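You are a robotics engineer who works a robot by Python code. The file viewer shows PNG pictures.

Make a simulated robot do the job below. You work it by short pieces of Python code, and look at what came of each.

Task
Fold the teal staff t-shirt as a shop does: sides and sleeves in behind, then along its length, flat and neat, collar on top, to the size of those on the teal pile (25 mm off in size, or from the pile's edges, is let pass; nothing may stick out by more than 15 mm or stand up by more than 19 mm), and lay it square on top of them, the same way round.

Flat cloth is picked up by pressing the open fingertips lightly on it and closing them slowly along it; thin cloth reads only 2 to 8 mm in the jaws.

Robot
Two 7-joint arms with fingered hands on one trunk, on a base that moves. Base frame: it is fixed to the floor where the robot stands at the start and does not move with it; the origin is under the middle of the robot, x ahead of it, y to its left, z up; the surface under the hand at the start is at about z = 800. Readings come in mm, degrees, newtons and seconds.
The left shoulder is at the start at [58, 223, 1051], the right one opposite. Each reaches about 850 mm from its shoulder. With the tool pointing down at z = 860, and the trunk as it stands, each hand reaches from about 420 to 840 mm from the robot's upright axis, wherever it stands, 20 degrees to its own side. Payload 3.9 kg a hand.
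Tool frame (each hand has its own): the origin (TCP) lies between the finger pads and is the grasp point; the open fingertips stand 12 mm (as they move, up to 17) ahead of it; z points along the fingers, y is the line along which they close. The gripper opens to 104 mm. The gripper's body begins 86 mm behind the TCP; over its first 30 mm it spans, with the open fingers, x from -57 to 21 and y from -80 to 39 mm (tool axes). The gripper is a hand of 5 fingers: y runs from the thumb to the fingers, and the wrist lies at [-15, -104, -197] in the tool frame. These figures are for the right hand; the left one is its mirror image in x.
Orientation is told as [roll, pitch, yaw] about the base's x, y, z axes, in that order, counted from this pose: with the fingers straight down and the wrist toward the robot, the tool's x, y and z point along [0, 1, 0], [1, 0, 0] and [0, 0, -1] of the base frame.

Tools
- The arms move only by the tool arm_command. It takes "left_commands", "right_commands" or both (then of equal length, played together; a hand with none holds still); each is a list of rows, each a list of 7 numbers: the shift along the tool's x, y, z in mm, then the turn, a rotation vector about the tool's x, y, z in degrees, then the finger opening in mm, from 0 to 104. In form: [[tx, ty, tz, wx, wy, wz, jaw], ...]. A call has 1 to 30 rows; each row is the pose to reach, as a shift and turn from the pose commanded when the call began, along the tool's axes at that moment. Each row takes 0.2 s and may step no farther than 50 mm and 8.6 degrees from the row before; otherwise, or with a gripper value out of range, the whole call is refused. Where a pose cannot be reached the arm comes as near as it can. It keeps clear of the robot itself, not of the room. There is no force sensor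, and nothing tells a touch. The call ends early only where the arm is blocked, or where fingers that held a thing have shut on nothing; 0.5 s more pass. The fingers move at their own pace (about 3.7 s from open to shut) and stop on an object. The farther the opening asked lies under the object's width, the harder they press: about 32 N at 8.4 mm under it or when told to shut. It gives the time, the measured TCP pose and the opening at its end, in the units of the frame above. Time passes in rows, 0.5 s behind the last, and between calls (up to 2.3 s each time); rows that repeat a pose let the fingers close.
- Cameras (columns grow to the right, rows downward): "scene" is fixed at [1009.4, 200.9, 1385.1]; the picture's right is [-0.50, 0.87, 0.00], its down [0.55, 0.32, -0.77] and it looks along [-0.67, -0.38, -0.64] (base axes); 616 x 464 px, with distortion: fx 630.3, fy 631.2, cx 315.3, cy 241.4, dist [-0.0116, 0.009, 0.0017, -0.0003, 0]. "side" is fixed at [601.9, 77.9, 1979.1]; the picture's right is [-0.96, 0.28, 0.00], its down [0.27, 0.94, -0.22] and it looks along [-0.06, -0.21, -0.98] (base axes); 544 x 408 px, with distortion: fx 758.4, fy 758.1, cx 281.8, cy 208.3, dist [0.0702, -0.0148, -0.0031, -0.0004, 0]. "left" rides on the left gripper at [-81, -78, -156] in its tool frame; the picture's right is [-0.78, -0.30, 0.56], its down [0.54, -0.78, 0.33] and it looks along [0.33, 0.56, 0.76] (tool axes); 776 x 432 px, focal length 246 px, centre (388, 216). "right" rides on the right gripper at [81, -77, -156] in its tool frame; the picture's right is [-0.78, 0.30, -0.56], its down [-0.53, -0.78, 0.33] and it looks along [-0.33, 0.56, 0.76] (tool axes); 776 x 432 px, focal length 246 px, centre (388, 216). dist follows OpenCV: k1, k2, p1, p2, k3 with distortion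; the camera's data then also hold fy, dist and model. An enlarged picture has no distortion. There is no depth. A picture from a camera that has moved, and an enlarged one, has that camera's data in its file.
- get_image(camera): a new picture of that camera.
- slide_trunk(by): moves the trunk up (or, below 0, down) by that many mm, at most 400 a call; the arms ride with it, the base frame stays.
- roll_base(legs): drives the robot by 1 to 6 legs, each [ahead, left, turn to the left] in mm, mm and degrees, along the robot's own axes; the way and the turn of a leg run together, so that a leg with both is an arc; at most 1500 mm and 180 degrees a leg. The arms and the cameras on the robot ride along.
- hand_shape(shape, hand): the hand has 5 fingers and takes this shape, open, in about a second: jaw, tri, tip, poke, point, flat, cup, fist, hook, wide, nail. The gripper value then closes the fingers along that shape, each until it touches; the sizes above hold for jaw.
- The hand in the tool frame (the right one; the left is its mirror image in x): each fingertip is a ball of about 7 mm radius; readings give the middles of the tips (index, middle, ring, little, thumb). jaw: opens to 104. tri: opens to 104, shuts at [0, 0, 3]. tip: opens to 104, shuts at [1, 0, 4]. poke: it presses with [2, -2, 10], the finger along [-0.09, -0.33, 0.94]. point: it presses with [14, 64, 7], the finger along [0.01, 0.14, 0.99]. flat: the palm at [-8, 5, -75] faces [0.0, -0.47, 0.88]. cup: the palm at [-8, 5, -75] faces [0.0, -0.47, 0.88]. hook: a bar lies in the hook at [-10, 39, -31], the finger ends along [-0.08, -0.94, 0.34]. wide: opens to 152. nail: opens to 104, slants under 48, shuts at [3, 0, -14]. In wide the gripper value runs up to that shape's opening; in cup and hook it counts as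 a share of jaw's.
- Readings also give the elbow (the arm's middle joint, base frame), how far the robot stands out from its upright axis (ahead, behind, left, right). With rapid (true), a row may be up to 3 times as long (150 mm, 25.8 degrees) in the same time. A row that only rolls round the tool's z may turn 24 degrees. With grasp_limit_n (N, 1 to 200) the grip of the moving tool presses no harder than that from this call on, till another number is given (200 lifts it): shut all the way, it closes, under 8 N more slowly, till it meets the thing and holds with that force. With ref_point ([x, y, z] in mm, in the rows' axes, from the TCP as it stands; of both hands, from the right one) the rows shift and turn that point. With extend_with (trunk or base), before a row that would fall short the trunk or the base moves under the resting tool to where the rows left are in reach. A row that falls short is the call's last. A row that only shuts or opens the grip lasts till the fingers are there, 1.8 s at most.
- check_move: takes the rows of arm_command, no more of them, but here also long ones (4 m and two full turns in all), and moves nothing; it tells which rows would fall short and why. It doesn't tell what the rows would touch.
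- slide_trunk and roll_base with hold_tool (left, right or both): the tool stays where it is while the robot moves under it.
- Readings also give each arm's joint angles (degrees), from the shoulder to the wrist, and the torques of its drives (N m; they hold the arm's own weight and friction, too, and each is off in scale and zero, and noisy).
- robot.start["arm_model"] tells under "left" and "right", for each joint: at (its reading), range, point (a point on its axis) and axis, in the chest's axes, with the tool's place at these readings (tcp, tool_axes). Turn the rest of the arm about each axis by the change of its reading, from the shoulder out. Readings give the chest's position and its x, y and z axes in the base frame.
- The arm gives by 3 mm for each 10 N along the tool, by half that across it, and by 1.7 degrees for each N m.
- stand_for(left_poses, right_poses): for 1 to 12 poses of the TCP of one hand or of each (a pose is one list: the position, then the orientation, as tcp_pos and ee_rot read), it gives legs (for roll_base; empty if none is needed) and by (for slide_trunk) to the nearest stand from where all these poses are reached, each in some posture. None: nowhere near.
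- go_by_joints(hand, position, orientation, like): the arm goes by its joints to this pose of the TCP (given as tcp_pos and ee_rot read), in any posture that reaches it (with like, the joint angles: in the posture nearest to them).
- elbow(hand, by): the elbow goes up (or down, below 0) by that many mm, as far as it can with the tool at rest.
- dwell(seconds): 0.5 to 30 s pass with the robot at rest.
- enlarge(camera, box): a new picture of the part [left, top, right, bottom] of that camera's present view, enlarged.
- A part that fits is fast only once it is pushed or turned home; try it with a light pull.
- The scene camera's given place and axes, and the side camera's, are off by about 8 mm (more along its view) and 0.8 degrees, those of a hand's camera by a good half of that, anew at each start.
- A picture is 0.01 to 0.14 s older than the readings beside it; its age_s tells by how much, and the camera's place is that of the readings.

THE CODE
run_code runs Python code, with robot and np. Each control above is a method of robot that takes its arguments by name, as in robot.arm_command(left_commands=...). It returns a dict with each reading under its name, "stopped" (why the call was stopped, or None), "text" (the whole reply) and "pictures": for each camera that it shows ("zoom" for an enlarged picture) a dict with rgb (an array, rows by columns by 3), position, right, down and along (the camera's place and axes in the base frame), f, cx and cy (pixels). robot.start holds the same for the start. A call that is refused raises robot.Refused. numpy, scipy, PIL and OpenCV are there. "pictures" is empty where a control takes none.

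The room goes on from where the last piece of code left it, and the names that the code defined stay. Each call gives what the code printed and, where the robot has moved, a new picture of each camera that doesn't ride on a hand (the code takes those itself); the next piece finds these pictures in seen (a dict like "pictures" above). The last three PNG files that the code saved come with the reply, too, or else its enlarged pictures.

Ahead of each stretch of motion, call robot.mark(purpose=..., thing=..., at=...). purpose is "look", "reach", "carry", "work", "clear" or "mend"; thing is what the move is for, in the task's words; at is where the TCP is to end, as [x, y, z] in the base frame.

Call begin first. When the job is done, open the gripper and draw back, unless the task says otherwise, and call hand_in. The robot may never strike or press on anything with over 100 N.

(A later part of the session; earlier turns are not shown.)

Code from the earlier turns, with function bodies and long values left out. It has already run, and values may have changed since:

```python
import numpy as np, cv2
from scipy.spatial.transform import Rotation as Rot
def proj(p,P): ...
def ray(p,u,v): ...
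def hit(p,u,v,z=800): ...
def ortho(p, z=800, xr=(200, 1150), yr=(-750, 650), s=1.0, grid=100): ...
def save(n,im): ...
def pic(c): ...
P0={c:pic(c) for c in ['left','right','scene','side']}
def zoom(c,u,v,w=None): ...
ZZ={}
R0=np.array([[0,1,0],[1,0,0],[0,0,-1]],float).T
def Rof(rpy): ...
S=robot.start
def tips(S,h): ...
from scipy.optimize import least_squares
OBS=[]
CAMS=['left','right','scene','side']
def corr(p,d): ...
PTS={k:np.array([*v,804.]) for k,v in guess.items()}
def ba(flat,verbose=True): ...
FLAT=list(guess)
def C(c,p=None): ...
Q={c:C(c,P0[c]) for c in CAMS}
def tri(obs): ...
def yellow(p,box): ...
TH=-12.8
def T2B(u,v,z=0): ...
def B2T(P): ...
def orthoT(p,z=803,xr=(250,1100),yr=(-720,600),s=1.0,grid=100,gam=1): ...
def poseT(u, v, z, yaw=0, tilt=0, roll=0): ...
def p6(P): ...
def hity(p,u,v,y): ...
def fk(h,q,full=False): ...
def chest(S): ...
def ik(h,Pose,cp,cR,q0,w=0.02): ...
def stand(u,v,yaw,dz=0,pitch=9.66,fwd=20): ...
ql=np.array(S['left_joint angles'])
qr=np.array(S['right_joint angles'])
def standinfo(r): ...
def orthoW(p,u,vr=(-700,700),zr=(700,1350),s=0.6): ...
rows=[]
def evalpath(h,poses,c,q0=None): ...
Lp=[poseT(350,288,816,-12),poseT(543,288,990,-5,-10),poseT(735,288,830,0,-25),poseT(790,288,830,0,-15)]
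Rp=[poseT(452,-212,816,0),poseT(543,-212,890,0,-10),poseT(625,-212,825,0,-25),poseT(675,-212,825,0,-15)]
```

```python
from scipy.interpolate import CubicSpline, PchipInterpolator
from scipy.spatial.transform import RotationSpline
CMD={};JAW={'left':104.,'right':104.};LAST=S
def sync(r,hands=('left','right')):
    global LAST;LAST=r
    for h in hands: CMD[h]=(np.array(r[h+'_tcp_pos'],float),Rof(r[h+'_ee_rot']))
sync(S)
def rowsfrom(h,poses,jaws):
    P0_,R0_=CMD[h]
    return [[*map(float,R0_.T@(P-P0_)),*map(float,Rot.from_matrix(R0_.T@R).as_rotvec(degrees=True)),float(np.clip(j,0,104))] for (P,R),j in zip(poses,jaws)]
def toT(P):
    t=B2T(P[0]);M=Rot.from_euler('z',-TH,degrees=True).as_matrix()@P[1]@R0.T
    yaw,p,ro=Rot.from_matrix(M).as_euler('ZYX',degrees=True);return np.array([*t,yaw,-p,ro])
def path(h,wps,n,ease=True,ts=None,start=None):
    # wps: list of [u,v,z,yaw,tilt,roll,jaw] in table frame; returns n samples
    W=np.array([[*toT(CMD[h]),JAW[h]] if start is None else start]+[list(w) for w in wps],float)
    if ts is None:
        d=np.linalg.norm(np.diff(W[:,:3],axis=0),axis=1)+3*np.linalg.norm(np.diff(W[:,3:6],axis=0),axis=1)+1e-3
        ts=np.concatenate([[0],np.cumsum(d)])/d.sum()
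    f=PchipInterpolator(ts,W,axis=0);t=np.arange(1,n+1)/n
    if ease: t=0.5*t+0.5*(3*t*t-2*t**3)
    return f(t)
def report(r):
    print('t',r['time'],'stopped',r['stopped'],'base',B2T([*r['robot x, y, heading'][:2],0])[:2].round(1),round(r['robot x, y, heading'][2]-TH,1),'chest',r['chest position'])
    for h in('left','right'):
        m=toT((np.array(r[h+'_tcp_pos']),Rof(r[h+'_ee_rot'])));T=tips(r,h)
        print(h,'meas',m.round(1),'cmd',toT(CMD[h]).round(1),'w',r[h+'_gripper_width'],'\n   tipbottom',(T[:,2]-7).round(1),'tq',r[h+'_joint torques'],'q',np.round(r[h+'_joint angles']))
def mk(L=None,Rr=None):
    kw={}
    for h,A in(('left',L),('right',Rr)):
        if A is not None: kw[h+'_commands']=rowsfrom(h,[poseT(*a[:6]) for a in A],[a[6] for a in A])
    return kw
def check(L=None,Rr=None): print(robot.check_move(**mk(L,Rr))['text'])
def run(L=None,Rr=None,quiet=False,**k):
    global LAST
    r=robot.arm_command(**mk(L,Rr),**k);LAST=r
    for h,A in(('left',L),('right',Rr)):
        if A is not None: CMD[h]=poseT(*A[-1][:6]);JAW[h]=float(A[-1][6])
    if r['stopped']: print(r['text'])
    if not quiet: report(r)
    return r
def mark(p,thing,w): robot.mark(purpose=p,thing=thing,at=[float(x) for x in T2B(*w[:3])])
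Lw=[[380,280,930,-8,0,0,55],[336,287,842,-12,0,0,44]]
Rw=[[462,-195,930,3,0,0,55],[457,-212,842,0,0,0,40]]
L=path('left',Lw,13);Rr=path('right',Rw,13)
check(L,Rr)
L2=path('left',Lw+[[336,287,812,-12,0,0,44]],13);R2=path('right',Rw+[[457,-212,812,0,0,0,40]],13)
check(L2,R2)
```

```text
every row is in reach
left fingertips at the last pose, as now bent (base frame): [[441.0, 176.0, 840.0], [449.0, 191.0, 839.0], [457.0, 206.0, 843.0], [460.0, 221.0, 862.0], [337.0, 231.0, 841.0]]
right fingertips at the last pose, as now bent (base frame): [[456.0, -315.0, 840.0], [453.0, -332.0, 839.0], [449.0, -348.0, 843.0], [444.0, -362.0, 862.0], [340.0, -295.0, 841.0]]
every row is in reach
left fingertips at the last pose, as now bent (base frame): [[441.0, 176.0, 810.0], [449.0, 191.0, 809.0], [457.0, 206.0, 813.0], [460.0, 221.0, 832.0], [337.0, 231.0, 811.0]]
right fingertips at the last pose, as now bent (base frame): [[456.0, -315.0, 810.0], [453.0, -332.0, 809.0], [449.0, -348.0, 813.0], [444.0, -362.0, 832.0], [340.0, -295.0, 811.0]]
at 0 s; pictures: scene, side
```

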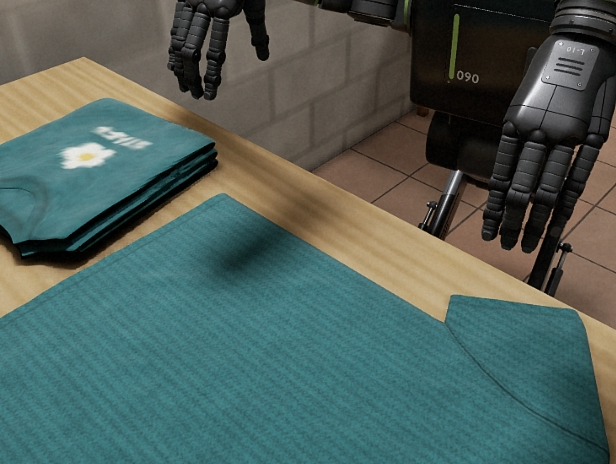

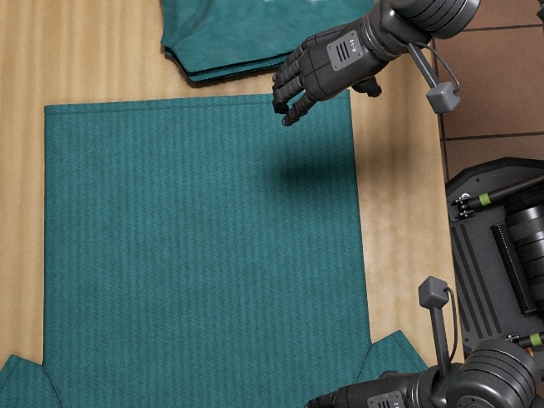

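```python
Lw=[[380,280,930,-8,0,0,55],[336,287,842,-12,0,0,44]]
Rw=[[462,-190,930,3,0,0,55],[457,-203,842,0,0,0,40]]
L=path('left',Lw,13);Rr=path('right',Rw,13)
mark('reach','near sleeve and near hem corner of the teal t-shirt',[336,287,815])
r=run(L,Rr)
print(r['left_fingertips'],r['right_fingertips'])
def handpics(names=('left','right')):
    out={}
    for c in names:
        out[c]=pic(c);save(c+'.png',cv2.resize((255*(out[c]['rgb']/255.)**0.8).astype(np.uint8),None,fx=1.7,fy=1.7,interpolation=cv2.INTER_CUBIC))
    return out
P1=handpics()
```

```text
t 3.6 stopped None base [ 1.  -0.4] 12.7 chest [18.4, -0.2, 1057.9]
left meas [ 3.352e+02  2.870e+02  8.421e+02 -1.190e+01  3.000e-01  0.000e+00] cmd [336. 287. 842. -12.  -0.   0.] w 43.9 
   tipbottom [832.  831.2 835.7 847.2 831.7] tq [6.85, 2.25, 8.59, -0.05, -0.28, 0.57, 0.03] q [ 86.  74. -78. 141.  60. -65.  48.]
right meas [ 4.562e+02 -2.032e+02  8.431e+02  2.000e-01 -0.000e+00 -4.000e-01] cmd [ 457. -203.  842.    0.   -0.    0.] w 40.7 
   tipbottom [832.5 832.  836.5 848.2 833.1] tq [8.73, -0.04, 5.41, 0.91, -0.72, -0.24, 0.23] q [  93.   81.  -86.  142. -128.   80. -103.]
[[-6.1, 28.8, 3.3], [11.1, 28.7, 4.1], [27.1, 29.9, -0.4], [41.8, 32.2, -11.9], [-0.3, -30.5, 3.2]] [[5.5, 28.3, 3.6], [-10.9, 27.4, 4.2], [-26.8, 27.9, -0.2], [-43.5, 29.1, -11.8], [0.2, -26.9, 3.0]]
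at 4 s; pictures: scene, side, left.png, right.png
```

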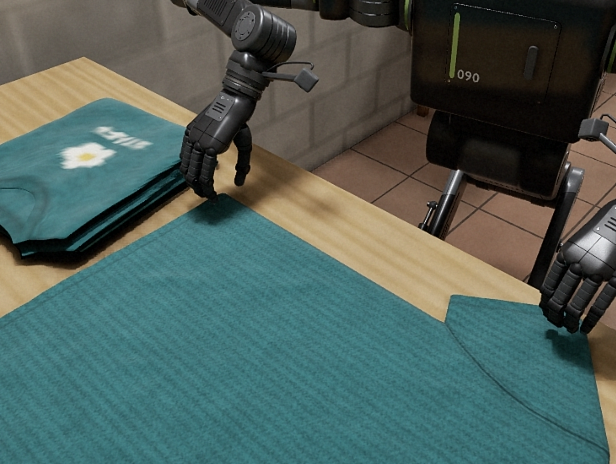

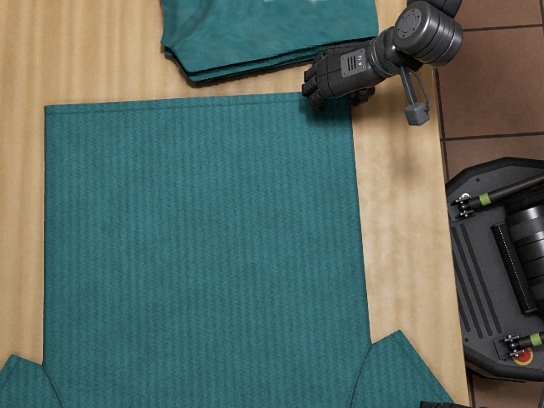

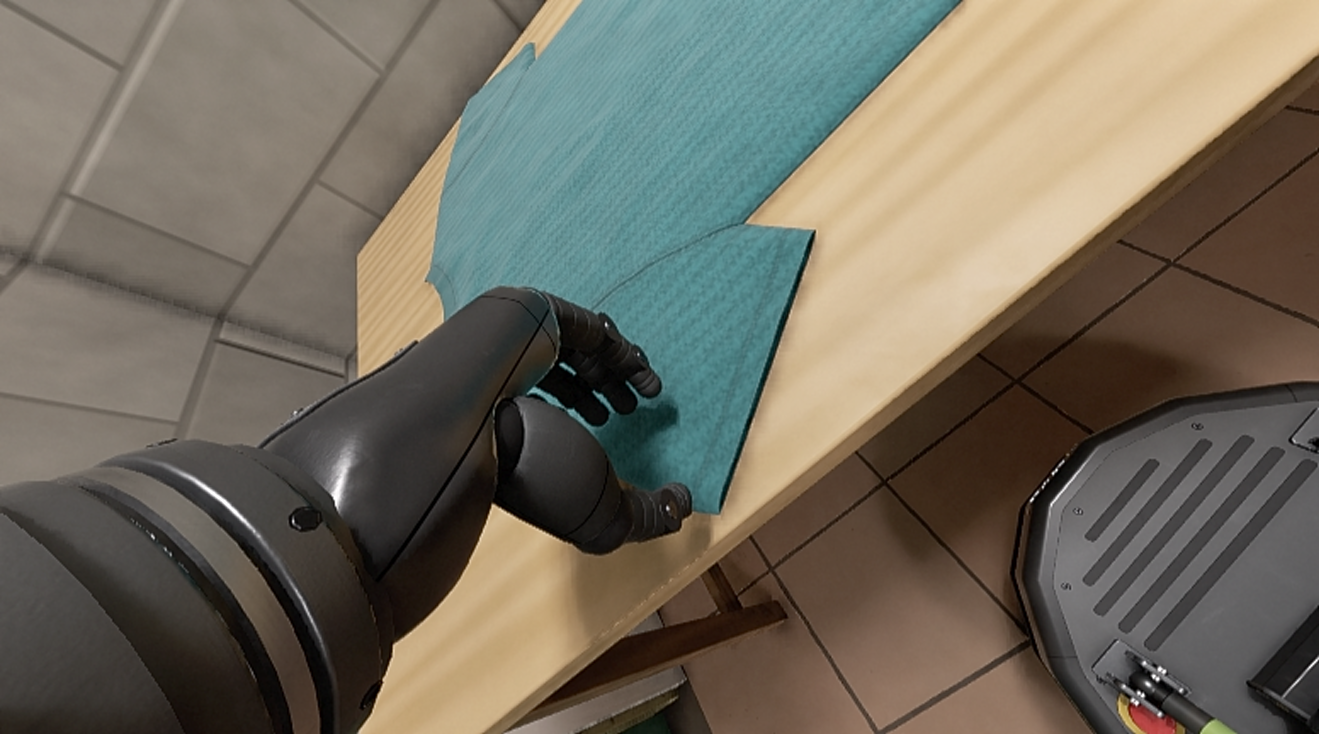

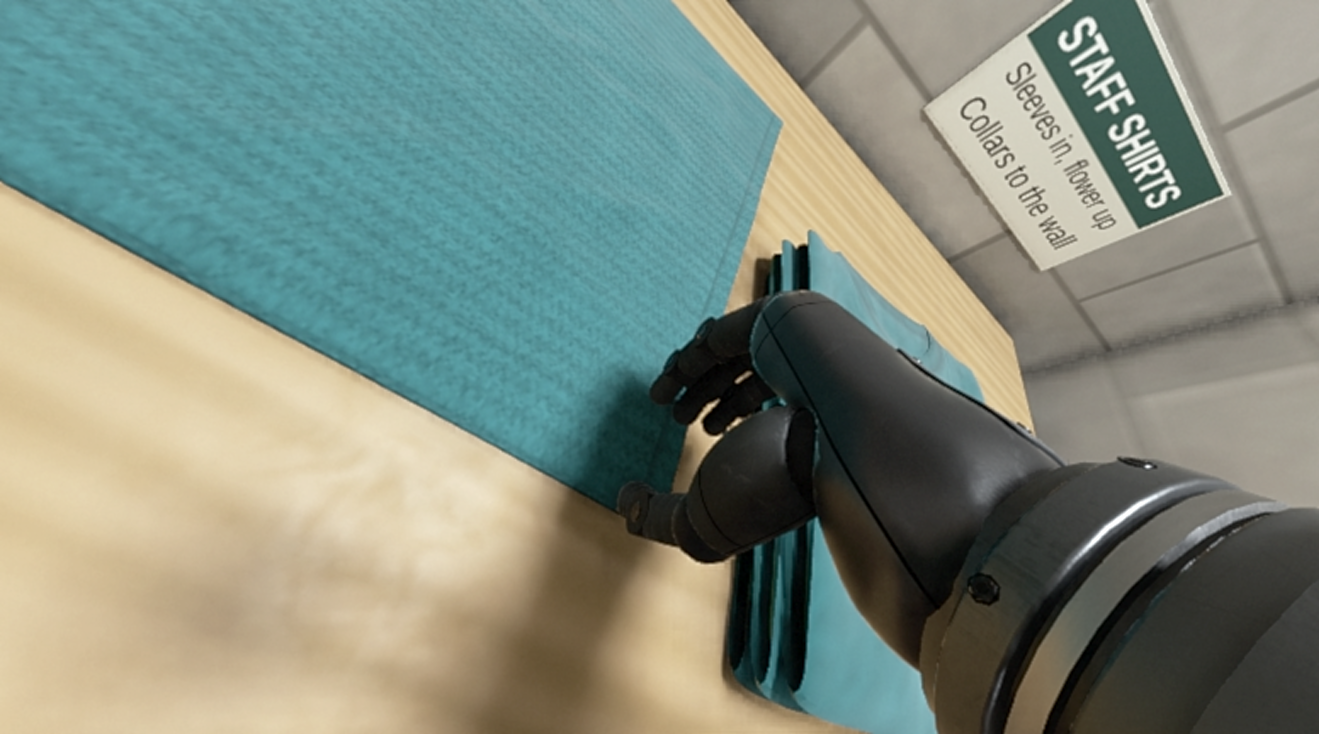

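```python
np.set_printoptions(suppress=True,linewidth=160)
def tilesfor(items,Pd):
    tiles=[]
    for c,k,uv in items:
        z=zoom(c,*uv);ZZ[c,k,'b']=z
        X=hit(Pd[c],*uv,z=802);q=proj(z,X)
        pad=cv2.copyMakeBorder(z['rgb'],200,200,200,200,cv2.BORDER_CONSTANT)
        u0,v0=int(q[0])-100,int(q[1])-100;z['o']=(u0,v0)
        t=cv2.resize(pad[v0+200:v0+400,u0+200:u0+400],(400,400),interpolation=cv2.INTER_CUBIC)
        t=(255*(t/255.)**0.7).astype(np.uint8)
        for g in range(0,400,50): cv2.line(t,(g,0),(g,6),(255,255,0));cv2.line(t,(0,g),(6,g),(255,255,0))
        cv2.putText(t,c+' '+k,(10,25),0,0.6,(255,255,255),1);tiles.append(t)
    while len(tiles)%4: tiles.append(np.zeros((400,400,3),np.uint8))
    return np.vstack([np.hstack(tiles[i:i+4]) for i in range(0,len(tiles),4)])
it=[('left','nsl',(815/1.7,231/1.7)),('left','narm',(746/1.7,223/1.7)),('left','nsu',(720/1.7,514/1.7)),('left','ncol',(427/1.7,278/1.7)),('left','fsl',(535/1.7,45/1.7)),('right','fhem',(782/1.7,121/1.7))]
save('a.png',tilesfor(it,P1))
def sym(a,b):
    s=least_squares(lambda x:np.concatenate([proj(Q['scene'],[x[0],-x[1],x[2]])-a,proj(Q['scene'],[x[0],x[1],x[2]])-b]),[80,120,850]);return s.x.round(),s.fun.round(1)
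print('chest',sym((412,103),(577,148)),'waist',sym((428,163),(550,199)))
```

```text
chest (array([ 70., 140., 870.]), array([-0.3,  1.3,  0.3, -1.2])) waist (array([  4., 118., 719.]), array([-0.1,  0.2,  0.1, -0.2]))
at 4 s; pictures: a.png
```

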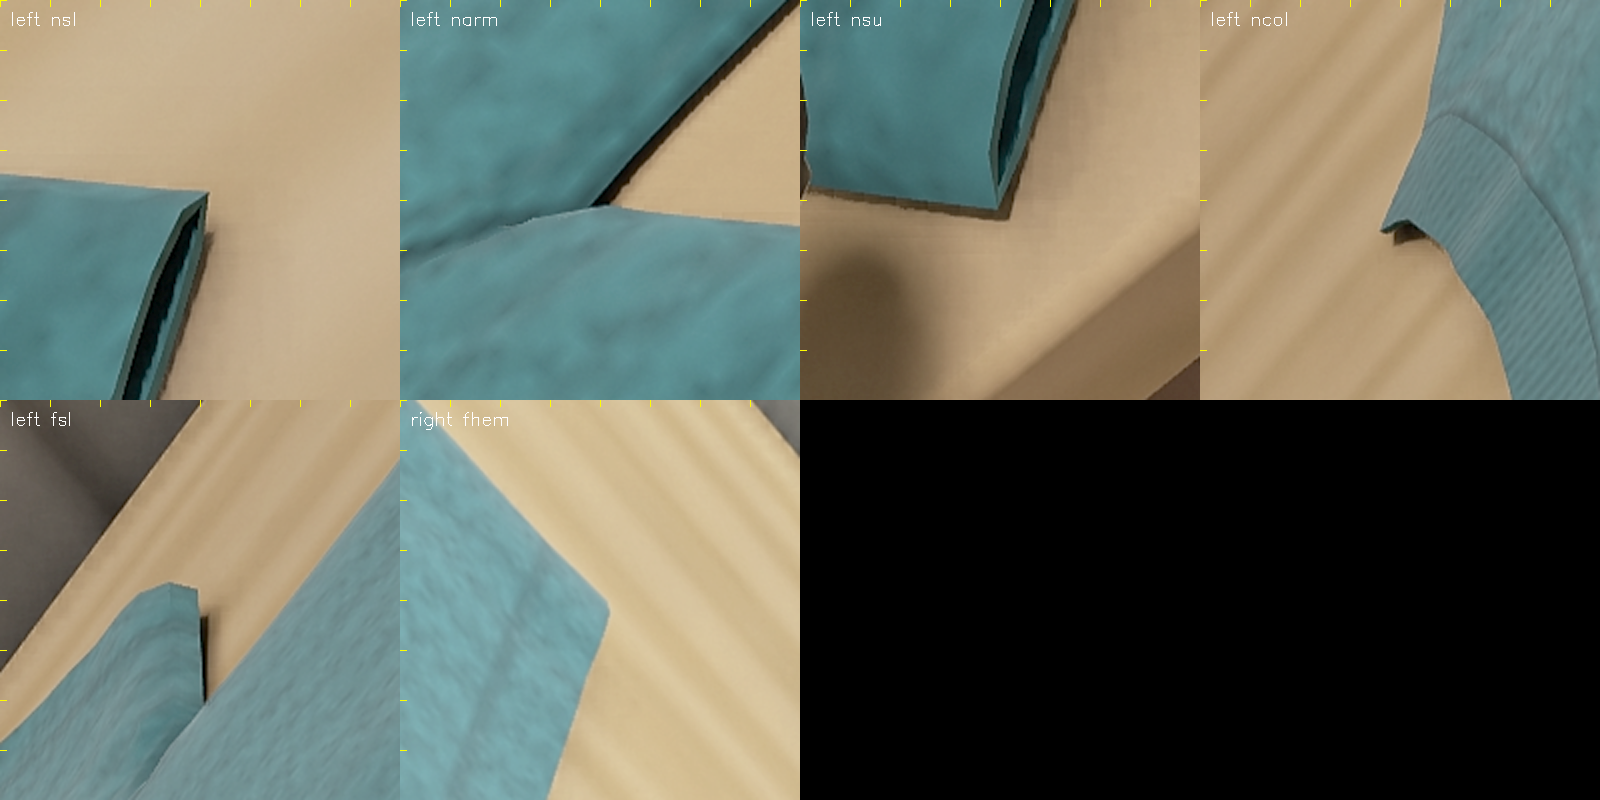

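```python
for (c,k),(a,b) in {('left','nsl'):(208,193),('left','narm'):(192,206),('left','nsu'):(198,208),('left','ncol'):(181,231),('left','fsl'):(197,189),('right','fhem'):(208,203)}.items():
    z=ZZ[c,k,'b'];OBS.append((c,z,k,np.array(z['o'])+np.array([a,b])/2,2.0 if k in('nsl','narm','fsl','fhem') else 6))
ba([k for k in FLAT if k not in('nsl','fsl','ncol')])
Q={c:C(c,P0[c]) for c in CAMS}
for k,v in PTS.items(): print(k,B2T(v).round(1))
```

```text
z0 800.4037365007047 1.435917034294544 cost 39.73312554773994
left [ 4.35  1.07 -6.19 -0.04  0.32 -0.19]
right [-0.1   0.66 -2.29  0.46  0.   -0.39]
scene [-2.56 -4.52 -6.62 -0.74  0.22  0.14]
side [ 1.45  0.37 -4.82 -0.19 -0.13  0.52]
farm [951.1 -37.7 799.8]
fhem [ 856.9 -441.6  800.5]
fsh [961.8 194.5 800.4]
fsl [990.4 -66.3 801.3]
fsu [1104.8   46.2  800.5]
narm [460.8  76.2 800.5]
ncol [635.5 255.2 896.6]
nhem [ 369.6 -328.2  800.4]
nsh [549.7 291.7 800.4]
nsl [412.8  66.7 802.5]
nsu [359.4 218.4 800.8]
[  0.5  -0.1  -0.3   0.1  -0.3   0.1   0.5   0.3   0.7  -0.2   0.    0.    0.4   0.3  -0.    0.1  -0.1  -0.1   0.1  -0.6   0.9  -0.    0.2  -0.   -0.2   0.1
  -0.1   0.1   0.2   0.2  -0.    0.   -0.3   0.4   0.3  -0.   -0.2   0.2   0.1  -0.4   0.1   0.9   0.   -0.9  -0.4   0.4   0.4   0.3  -0.   -0.1   0.5  -0.5
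   0.6  -0.5  -1.2  -0.   -0.3   0.1  -0.    0.1   0.2  -0.3   0.2   0.6  -0.8  -0.6   0.2  -0.2  -0.4  -0.7  -0.4   0.4  -0.4   0.5  -0.8   0.5   0.2  -1.5
  -0.    0.7  -0.3   0.9  -0.2   0.6   0.1  -1.1   0.4  -0.2  -0.7   0.2   0.5  -0.2 -23.9   1.1   0.2  -0.4  -1.3  -0.4]
nhem [ 433.1 -238.2  800.4]
narm [432.4 176.4 800.5]
nsl [387.8 156.5 802.5]
nsu [302.1 292.6 800.8]
farm [935.8 174.  799.8]
fsl [980.5 154.7 801.3]
fsu [1067.1  289.8  800.5]
fhem [ 933.5 -240.8  800.5]
ncol [563.1 389.6 896.6]
nsh [471.4 406.3 800.4]
fsh [894.8 402.8 800.4]
at 4 s; pictures: none, as the robot has not moved
```

```python
OBS=[o for o in OBS if not(isinstance(o[2],str) and o[2]=='ncol' and o[1] is ZZ['left','ncol','b'])]
ba([k for k in FLAT if k not in('nsl','fsl')],verbose=False)
print({k:B2T(v).round(1) for k,v in PTS.items()})
print(B2T(hit(C('left',P1['left']),427/1.7,278/1.7,801)))
L=path('left',[[337,287,812,-12,0,0,44]],5);Rr=path('right',[[458,-203,812,0,0,0,40]],5)
r=run(L,Rr);print(r['left_fingertips'],r['right_fingertips'])
def closeup(name='close.png',hands=('left','right'),box=None):
    t=[]
    for c in hands:
        b=box or ([290,170,500,340] if c=='left' else [276,170,486,340])
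        z=robot.enlarge(camera=c,box=b)['pictures']['zoom']['rgb'];t.append((255*(z/255.)**0.6).astype(np.uint8))
    save(name,np.hstack(t))
closeup()
```

```text
{'nhem': array([ 432.9, -238.2,  800.3]), 'narm': array([432.4, 176.4, 800.5]), 'nsl': array([387.7, 156.5, 802.5]), 'nsu': array([302.1, 292.7, 800.9]), 'farm': array([935.7, 173.9, 799.6]), 'fsl': array([980.4, 154.6, 801. ]), 'fsu': array([1066.6,  289.5,  800.4]), 'fhem': array([ 933.2, -240.9,  800.4]), 'ncol': array([606.5, 464.5, 800.4]), 'nsh': array([471.4, 406.3, 800.4]), 'fsh': array([894.6, 402.5, 800.4])}
[758.20479693 456.39956638 801.        ]
t 4.9 stopped None base [ 1.  -0.4] 12.7 chest [18.2, -0.3, 1057.9]
left meas [337.2 287.1 813.5 -11.9   0.4   0. ] cmd [337. 287. 812. -12.  -0.   0.] w 44.1 
   tipbottom [803.4 802.6 807.1 818.6 803.1] tq [6.15, 4.45, 6.94, 0.38, -0.12, 0.32, 0.09] q [ 81.  74. -81. 140.  53. -62.  49.]
right meas [ 457.5 -203.5  814.     0.2    0.1   -0.4] cmd [ 458. -203.  812.    0.   -0.    0.] w 40.3 
   tipbottom [802.4 802.9 807.4 819.2 803.4] tq [7.85, 0.57, 4.85, 1.31, -0.76, -0.29, 0.27] q [  89.   80.  -89.  141. -135.   77. -101.]
[[-6.1, 28.8, 3.3], [11.1, 28.7, 4.1], [27.1, 29.9, -0.4], [41.8, 32.2, -11.9], [-0.3, -30.5, 3.2]] [[5.6, 27.1, 4.6], [-10.9, 27.4, 4.2], [-26.8, 27.9, -0.2], [-43.5, 29.1, -11.8], [0.6, -27.8, 3.5]]
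at 5 s; pictures: scene, side, close.png
```

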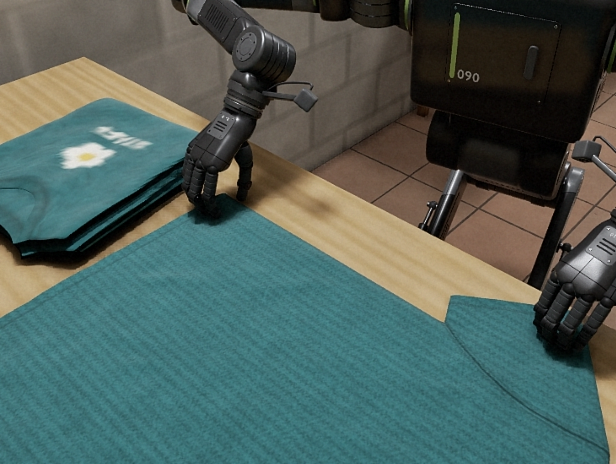

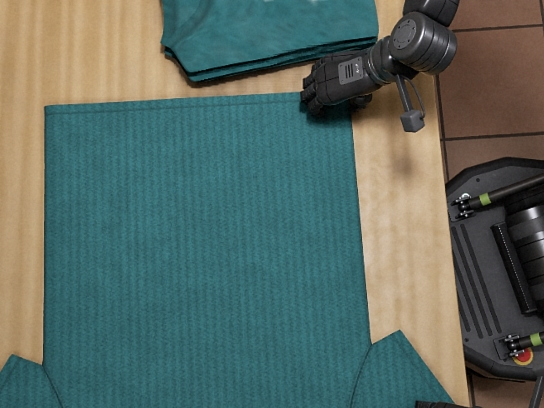

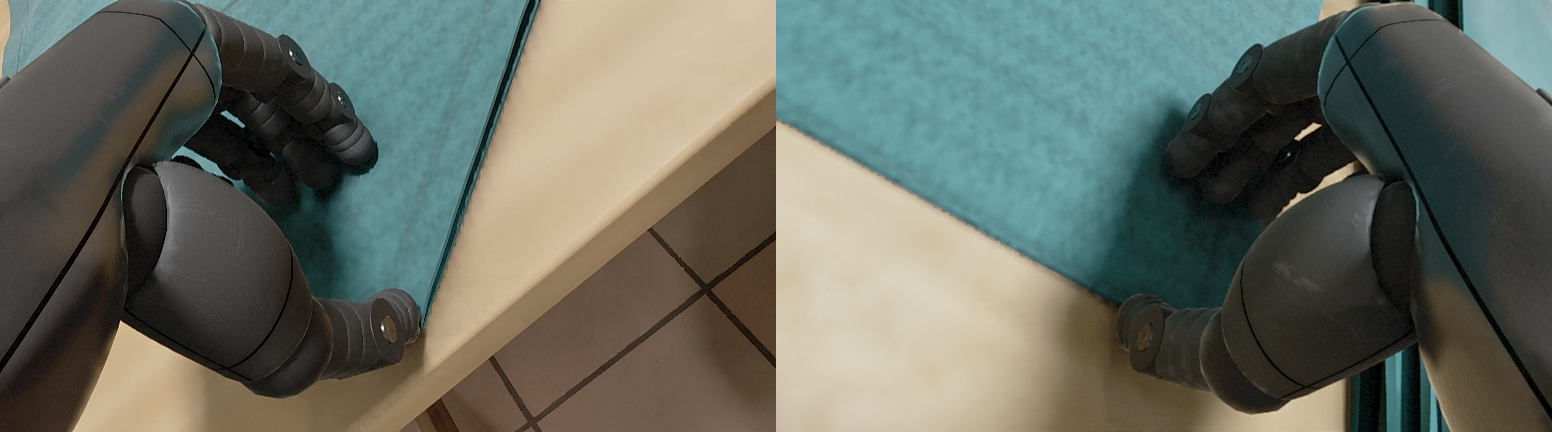

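```python
def force(r,r0,h):
    cp,cR=chest(r);P,R,pts,axs=fk(h,r[h+'_joint angles'],True)
    J=np.cross(axs,P-pts)/1000@cR.T
    d=np.array(r[h+'_joint torques'])-np.array(r0[h+'_joint torques'])
    Jz=J[:,2]
    return (-np.linalg.lstsq(J,d,rcond=None)[0]).round(1), round(-Jz@d/(Jz@Jz),1)
rA=r
L=path('left',[[337,287,808,-12,0,0,44]],2);Rr=path('right',[[458,-203,808,0,0,0,40]],2)
r=run(L,Rr);print(r['left_fingertips'],r['right_fingertips'])
for h in('left','right'):print(force(r,rA,h))
closeup()
```

```text
t 6.2 stopped None base [ 1.  -0.4] 12.7 chest [17.2, -0.3, 1058.1]
left meas [337.6 287.  812.7 -11.9   0.9   0.1] cmd [337. 287. 808. -12.  -0.   0.] w 44.6 
   tipbottom [802.8 802.1 806.6 818.2 802. ] tq [4.65, 3.21, 3.53, 0.07, 0.2, -0.38, -0.02] q [ 81.  74. -81. 140.  52. -61.  49.]
right meas [ 457.8 -203.3  812.1    0.1    0.4    0. ] cmd [ 458. -203.  808.    0.   -0.    0.] w 40.7 
   tipbottom [800.7 801.1 805.5 817.1 801.4] tq [5.75, 1.03, 3.78, 1.0, 0.07, -0.2, 0.17] q [  88.   80.  -89.  141. -136.   76. -100.]
[[-6.1, 28.8, 3.3], [11.1, 28.7, 4.1], [27.1, 29.9, -0.4], [41.8, 32.2, -11.9], [-0.3, -30.5, 3.2]] [[5.6, 27.1, 4.6], [-10.9, 27.4, 4.2], [-26.8, 27.9, -0.2], [-43.5, 29.1, -11.8], [0.6, -27.8, 3.5]]
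(array([-1.4,  2.4,  8.6]), np.float64(7.3))
(array([0.9, 0.8, 4.2]), np.float64(4.9))
at 6 s; pictures: scene, side, close.png
```

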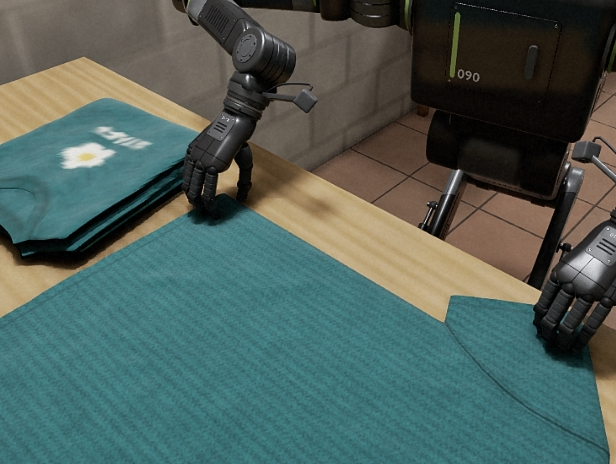

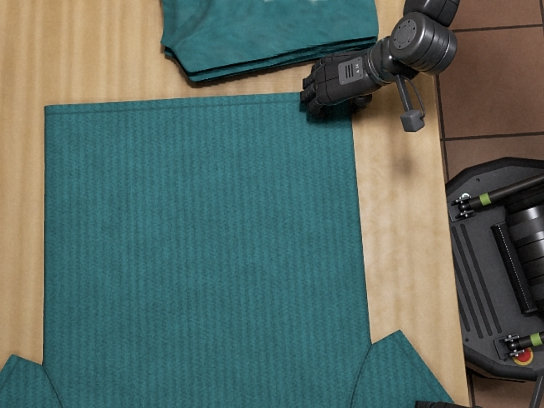

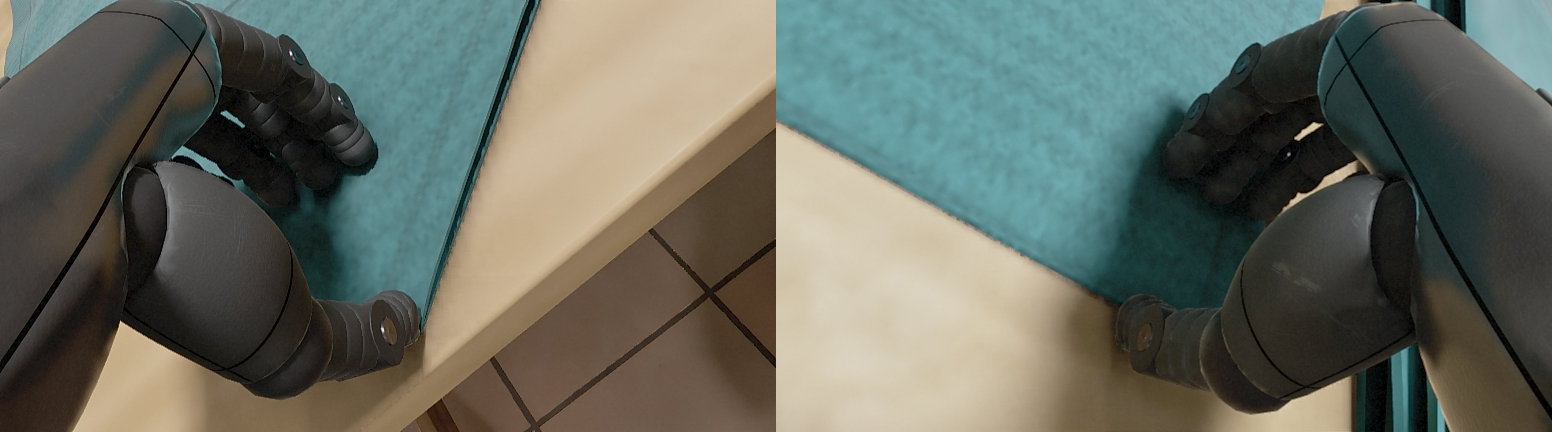

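```python
def pinch(h,n=11,stay='fingers',dz=0.5,hold=3,wend=5):
    a=toT(CMD[h]);w0=JAW[h];out=[]
    y=CMD[h][1][:,1];yT=B2T(y);yT[2]=0
    k={'fingers':1,'thumb':-1,'mid':0}.get(stay,stay)
    for i in range(1,n+1):
        w=w0*(1-i/n);s=k*(w0-max(w,wend))/2
        out.append([*(a[:3]+yT*s+[0,0,dz*min(1,i/2)]),*a[3:],w])
    return np.array(out+[out[-1]]*hold)
mark('work','pinch the near side of the teal t-shirt',[356,283,812])
r=run(pinch('left'),pinch('right'));print(r['left_fingertips'],r['right_fingertips'])
closeup()
```

```text
t 10.0 stopped None base [ 1.  -0.4] 12.7 chest [17.7, -0.4, 1057.0]
left meas [355.6 282.3 812.8 -12.    0.7   0. ] cmd [356.1 282.9 808.5 -12.   -0.    0. ] w 4.7 
   tipbottom [803.3 801.3 806.1 817.4 807.8] tq [5.56, 3.92, 4.49, -0.7, -0.08, -0.4, -0.08] q [ 84.  70. -83. 138.  53. -62.  50.]
right meas [ 474.9 -203.3  812.1    0.1    0.2    0. ] cmd [ 475.5 -203.   808.5    0.    -0.     0. ] w 2.0 
   tipbottom [802.3 802.7 804.7 816.7 808.5] tq [6.91, 0.34, 3.93, 1.07, -0.19, -0.07, 0.14] q [  94.   79.  -94.  137. -134.   74. -102.]
[[-4.3, 10.0, 2.6], [11.7, 11.9, 4.6], [28.0, 6.0, -0.2], [41.9, 8.1, -11.5], [5.3, 2.7, -2.0]] [[7.3, 6.4, 2.8], [-11.6, 9.0, 2.4], [-27.0, 2.6, 0.4], [-42.6, 5.2, -11.6], [0.1, 7.0, -3.4]]
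at 10 s; pictures: scene, side, close.png
```

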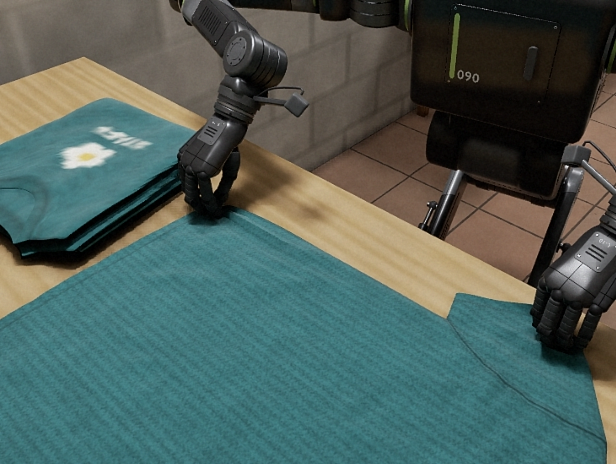

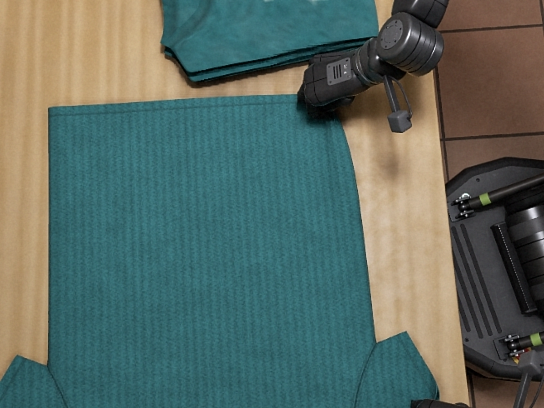

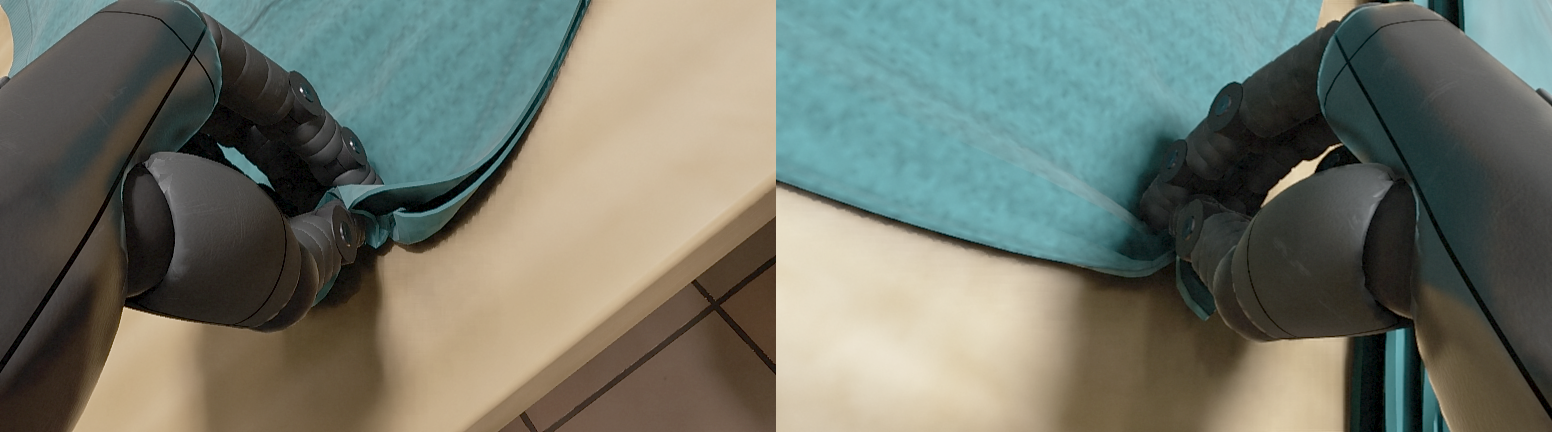

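```python
def top(z=803,xr=(280,1080),yr=(-420,520),s=1.2,hands=(),grid=50,name='top.png',cams=('side',)):
    ims=[orthoT(C(c),z=z,xr=xr,yr=yr,s=s,grid=grid,gam=0.75) for c in cams]
    save(name,np.hstack(ims))
UF=539
def arc(u0,uf,z0,z1,ang,k=0.88):
    # point on a flattened arc from u0 over uf
    r=uf-u0;t=np.radians(ang);f=1-(1-k)*np.sin(t)
    return uf-r*f*np.cos(t), z0+(z1-z0)*ang/180+abs(r)*f*np.sin(t)
Lw=[];Rw=[]
for ang in(15,35,60,90):
    u,z=arc(356,UF,812,826,ang,0.84);Lw.append([u,283+ang/90*2,z,-12+12*ang/90,0,0,0])
    u,z=arc(475,UF,812,822,ang,0.9);Rw.append([u,-203,z,5*ang/90,0,0,0])
ts=np.array([0,15,35,60,90])/90
L=path('left',Lw,14,ts=ts);Rr=path('right',Rw,14,ts=ts)
print(L[-1],Rr[-1])
mark('work','fold the near side and sleeve of the teal t-shirt in',[715,285,828])
r=run(L,Rr)
P2=handpics()
```

```text
[539.   285.   972.72   0.     0.     0.     0.  ] [ 539.  -203.   874.6    5.     0.     0.     0. ]
time: 13.1
left_tcp_pos: [583.2, 159.0, 972.3]
left_ee_rot: [-0.2, 0.0, -13.1]
left_gripper_width: 4.5
left_shape: jaw
left_fingertips: [[-5.1, 10.0, 4.6], [11.7, 11.9, 4.6], [27.4, 5.5, -0.1], [41.9, 8.1, -11.5], [4.1, 3.1, -1.4]]
left_joint angles: [103.7, 42.4, -73.9, 98.4, 70.8, -80.6, 42.4]
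left_joint torques: [12.86, 0.5, 10.58, -0.76, -0.36, 0.75, 0.12]
left_elbow: [312.0, 430.0, 1075.0]
right_tcp_pos: [478.8, -316.3, 875.5]
right_ee_rot: [-0.1, 0.2, -8.0]
right_gripper_width: 0.0
right_shape: jaw
right_fingertips: [[7.7, 3.8, 5.2], [-11.1, 3.2, 3.8], [-27.4, 3.7, 1.7], [-43.3, 6.3, -11.7], [-1.3, -5.0, 3.3]]
right_joint angles: [100.3, 74.9, -86.0, 124.7, -119.0, 74.7, -118.8]
right_joint torques: [10.01, 0.03, 6.29, 0.54, -0.69, -0.53, 0.17]
right_elbow: [163.0, -534.0, 1054.0]
left joints allow a turn about the tool's z of: [120.0, -140.0]
right joints allow a turn about the tool's z of: [310.0, -30.0]
trunk travel left (down, up): [-175.0, 216.0]
robot x, y, heading: [0.9, -0.6, -0.1]
stands out: [640.0, 420.0, 500.0, 600.0]
chest position: [20.4, -0.7, 1056.8]
chest axes: [[0.9857, 0.0001, -0.1685], [0.0, 1.0, 0.0006], [0.1685, -0.0006, 0.9857]]
stopped in row 14 (right hand): the held thing left the tool; the commanded pose is now the measured one
t 13.1 stopped stopped in row 14 (right hand): the held thing left the tool; the commanded pose is now the measured one base [ 1.  -0.4] 12.7 chest [20.4, -0.7, 1056.8]
left meas [533.5 284.3 972.3  -0.3   0.   -0.2] cmd [539.  285.  972.7   0.   -0.    0. ] w 4.5 
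   tipbottom [960.7 960.7 965.3 976.7 966.7] tq [12.86, 0.5, 10.58, -0.76, -0.36, 0.75, 0.12] q [104.  42. -74.  98.  71. -81.  42.]
right meas [ 537.  -202.4  875.5    4.8   -0.2   -0.1] cmd [ 539.  -203.   874.6    5.    -0.     0. ] w 0.0 
   tipbottom [863.3 864.7 866.8 880.3 865.2] tq [10.01, 0.03, 6.29, 0.54, -0.69, -0.53, 0.17] q [ 100.   75.  -86.  125. -119.   75. -119.]
at 14 s; pictures: scene, side, left.png, right.png
```

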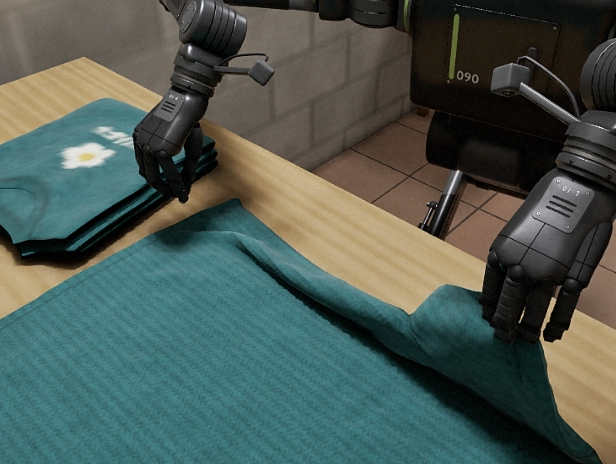

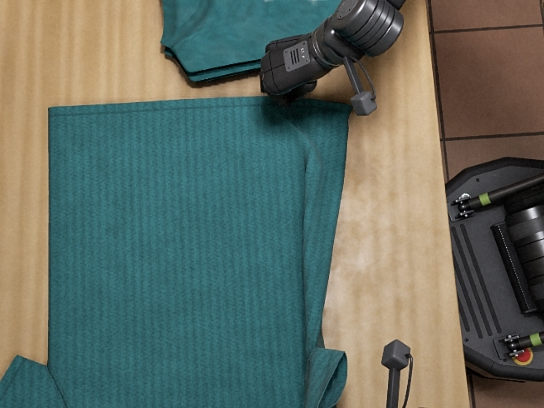

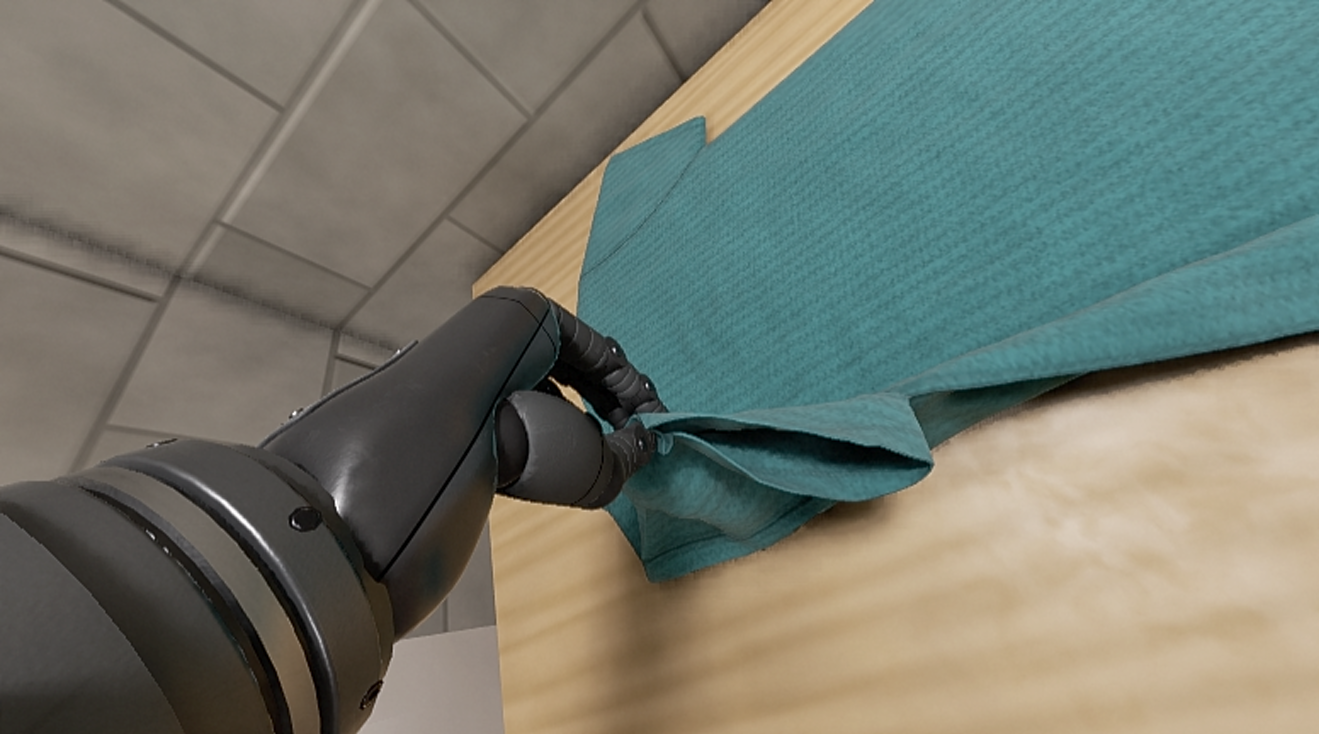

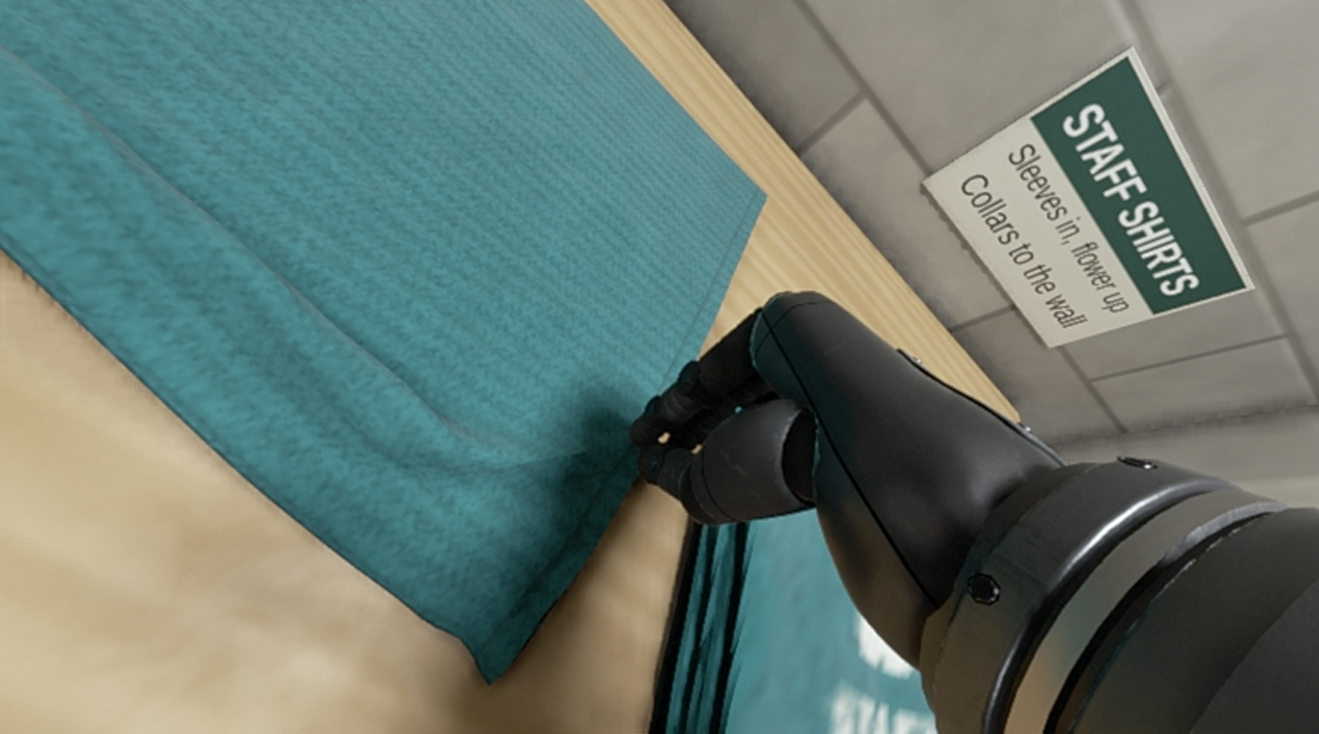

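```python
sync(r)
a=orthoT(C('side'),z=802,xr=(380,700),yr=(-300,200),s=1.5,grid=50,gam=0.7)
b=orthoT(C('right'),z=802,xr=(380,700),yr=(-300,200),s=1.5,grid=50,gam=0.7)
save('a.png',np.hstack([a,b]))
z=robot.enlarge(camera='scene',box=[130,170,450,380])['pictures']['zoom']['rgb'];save('b.png',cv2.resize((255*(z/255.)**0.7).astype(np.uint8),None,fx=1.6,fy=1.6))
closeup()
```

```text
at 14 s; pictures: a.png, b.png, close.png
```

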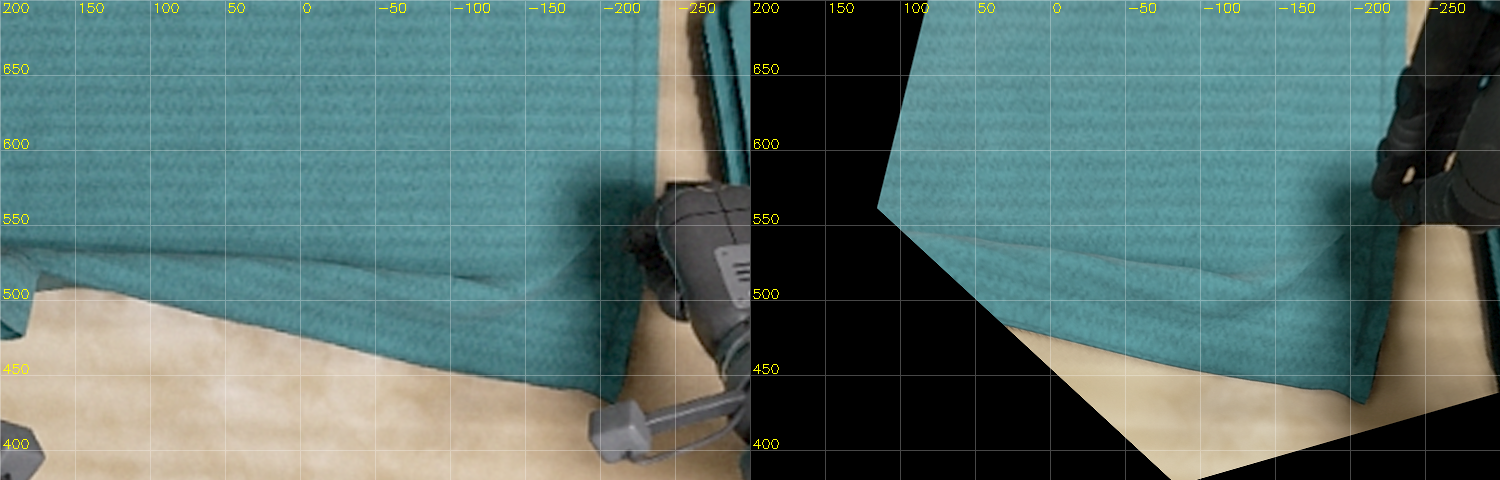

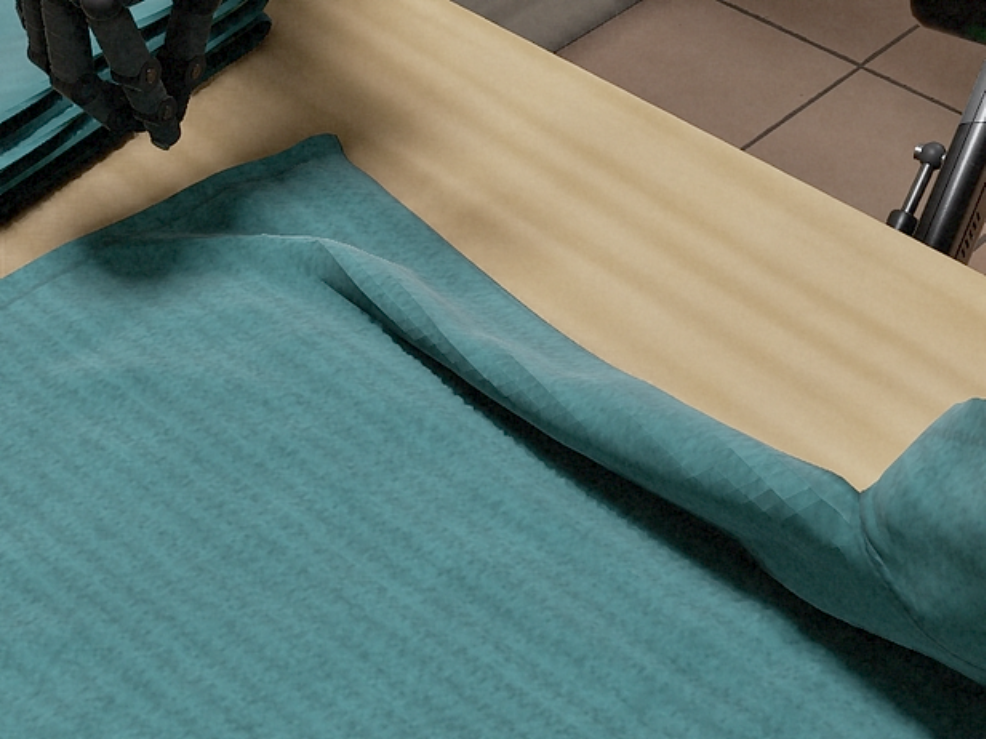

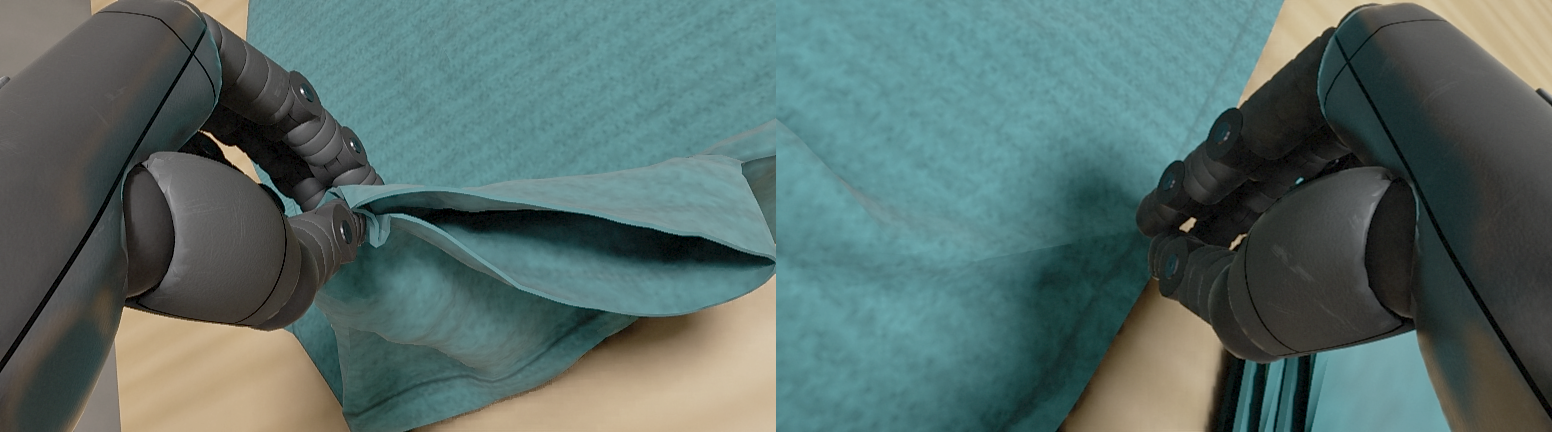

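```python
JAW['right']=0
Rr=path('right',[[505,-192,868,0,0,0,25],[480,-184,838,-5,0,0,42],[478,-183,809,-6,0,0,42]],11,ts=[0,0.35,0.65,1])
mark('mend','near hem corner of the teal t-shirt',[478,-183,812])
r=run(None,Rr)
closeup(hands=('right',),box=[230,150,520,380])
```

```text
t 16.8 stopped None base [ 1.  -0.4] 12.7 chest [19.3, -0.2, 1057.0]
left meas [532.6 284.5 972.4  -0.2   0.2  -0.2] cmd [533.5 284.3 972.3  -0.3   0.   -0.2] w 4.5 
   tipbottom [960.9 960.8 965.4 976.8 966.8] tq [12.75, -0.55, 10.14, -1.18, -0.3, 0.78, 0.03] q [104.  42. -74.  98.  71. -80.  42.]
right meas [ 478.1 -182.4  812.2   -5.9    0.2    0.2] cmd [ 478. -183.  809.   -6.   -0.    0.] w 40.9 
   tipbottom [802.  801.4 803.6 816.9 801.8] tq [7.06, 0.08, 3.66, 1.39, 0.04, -0.07, 0.19] q [  91.   72.  -90.  137. -135.   83.  -93.]
at 17 s; pictures: scene, side, close.png
```

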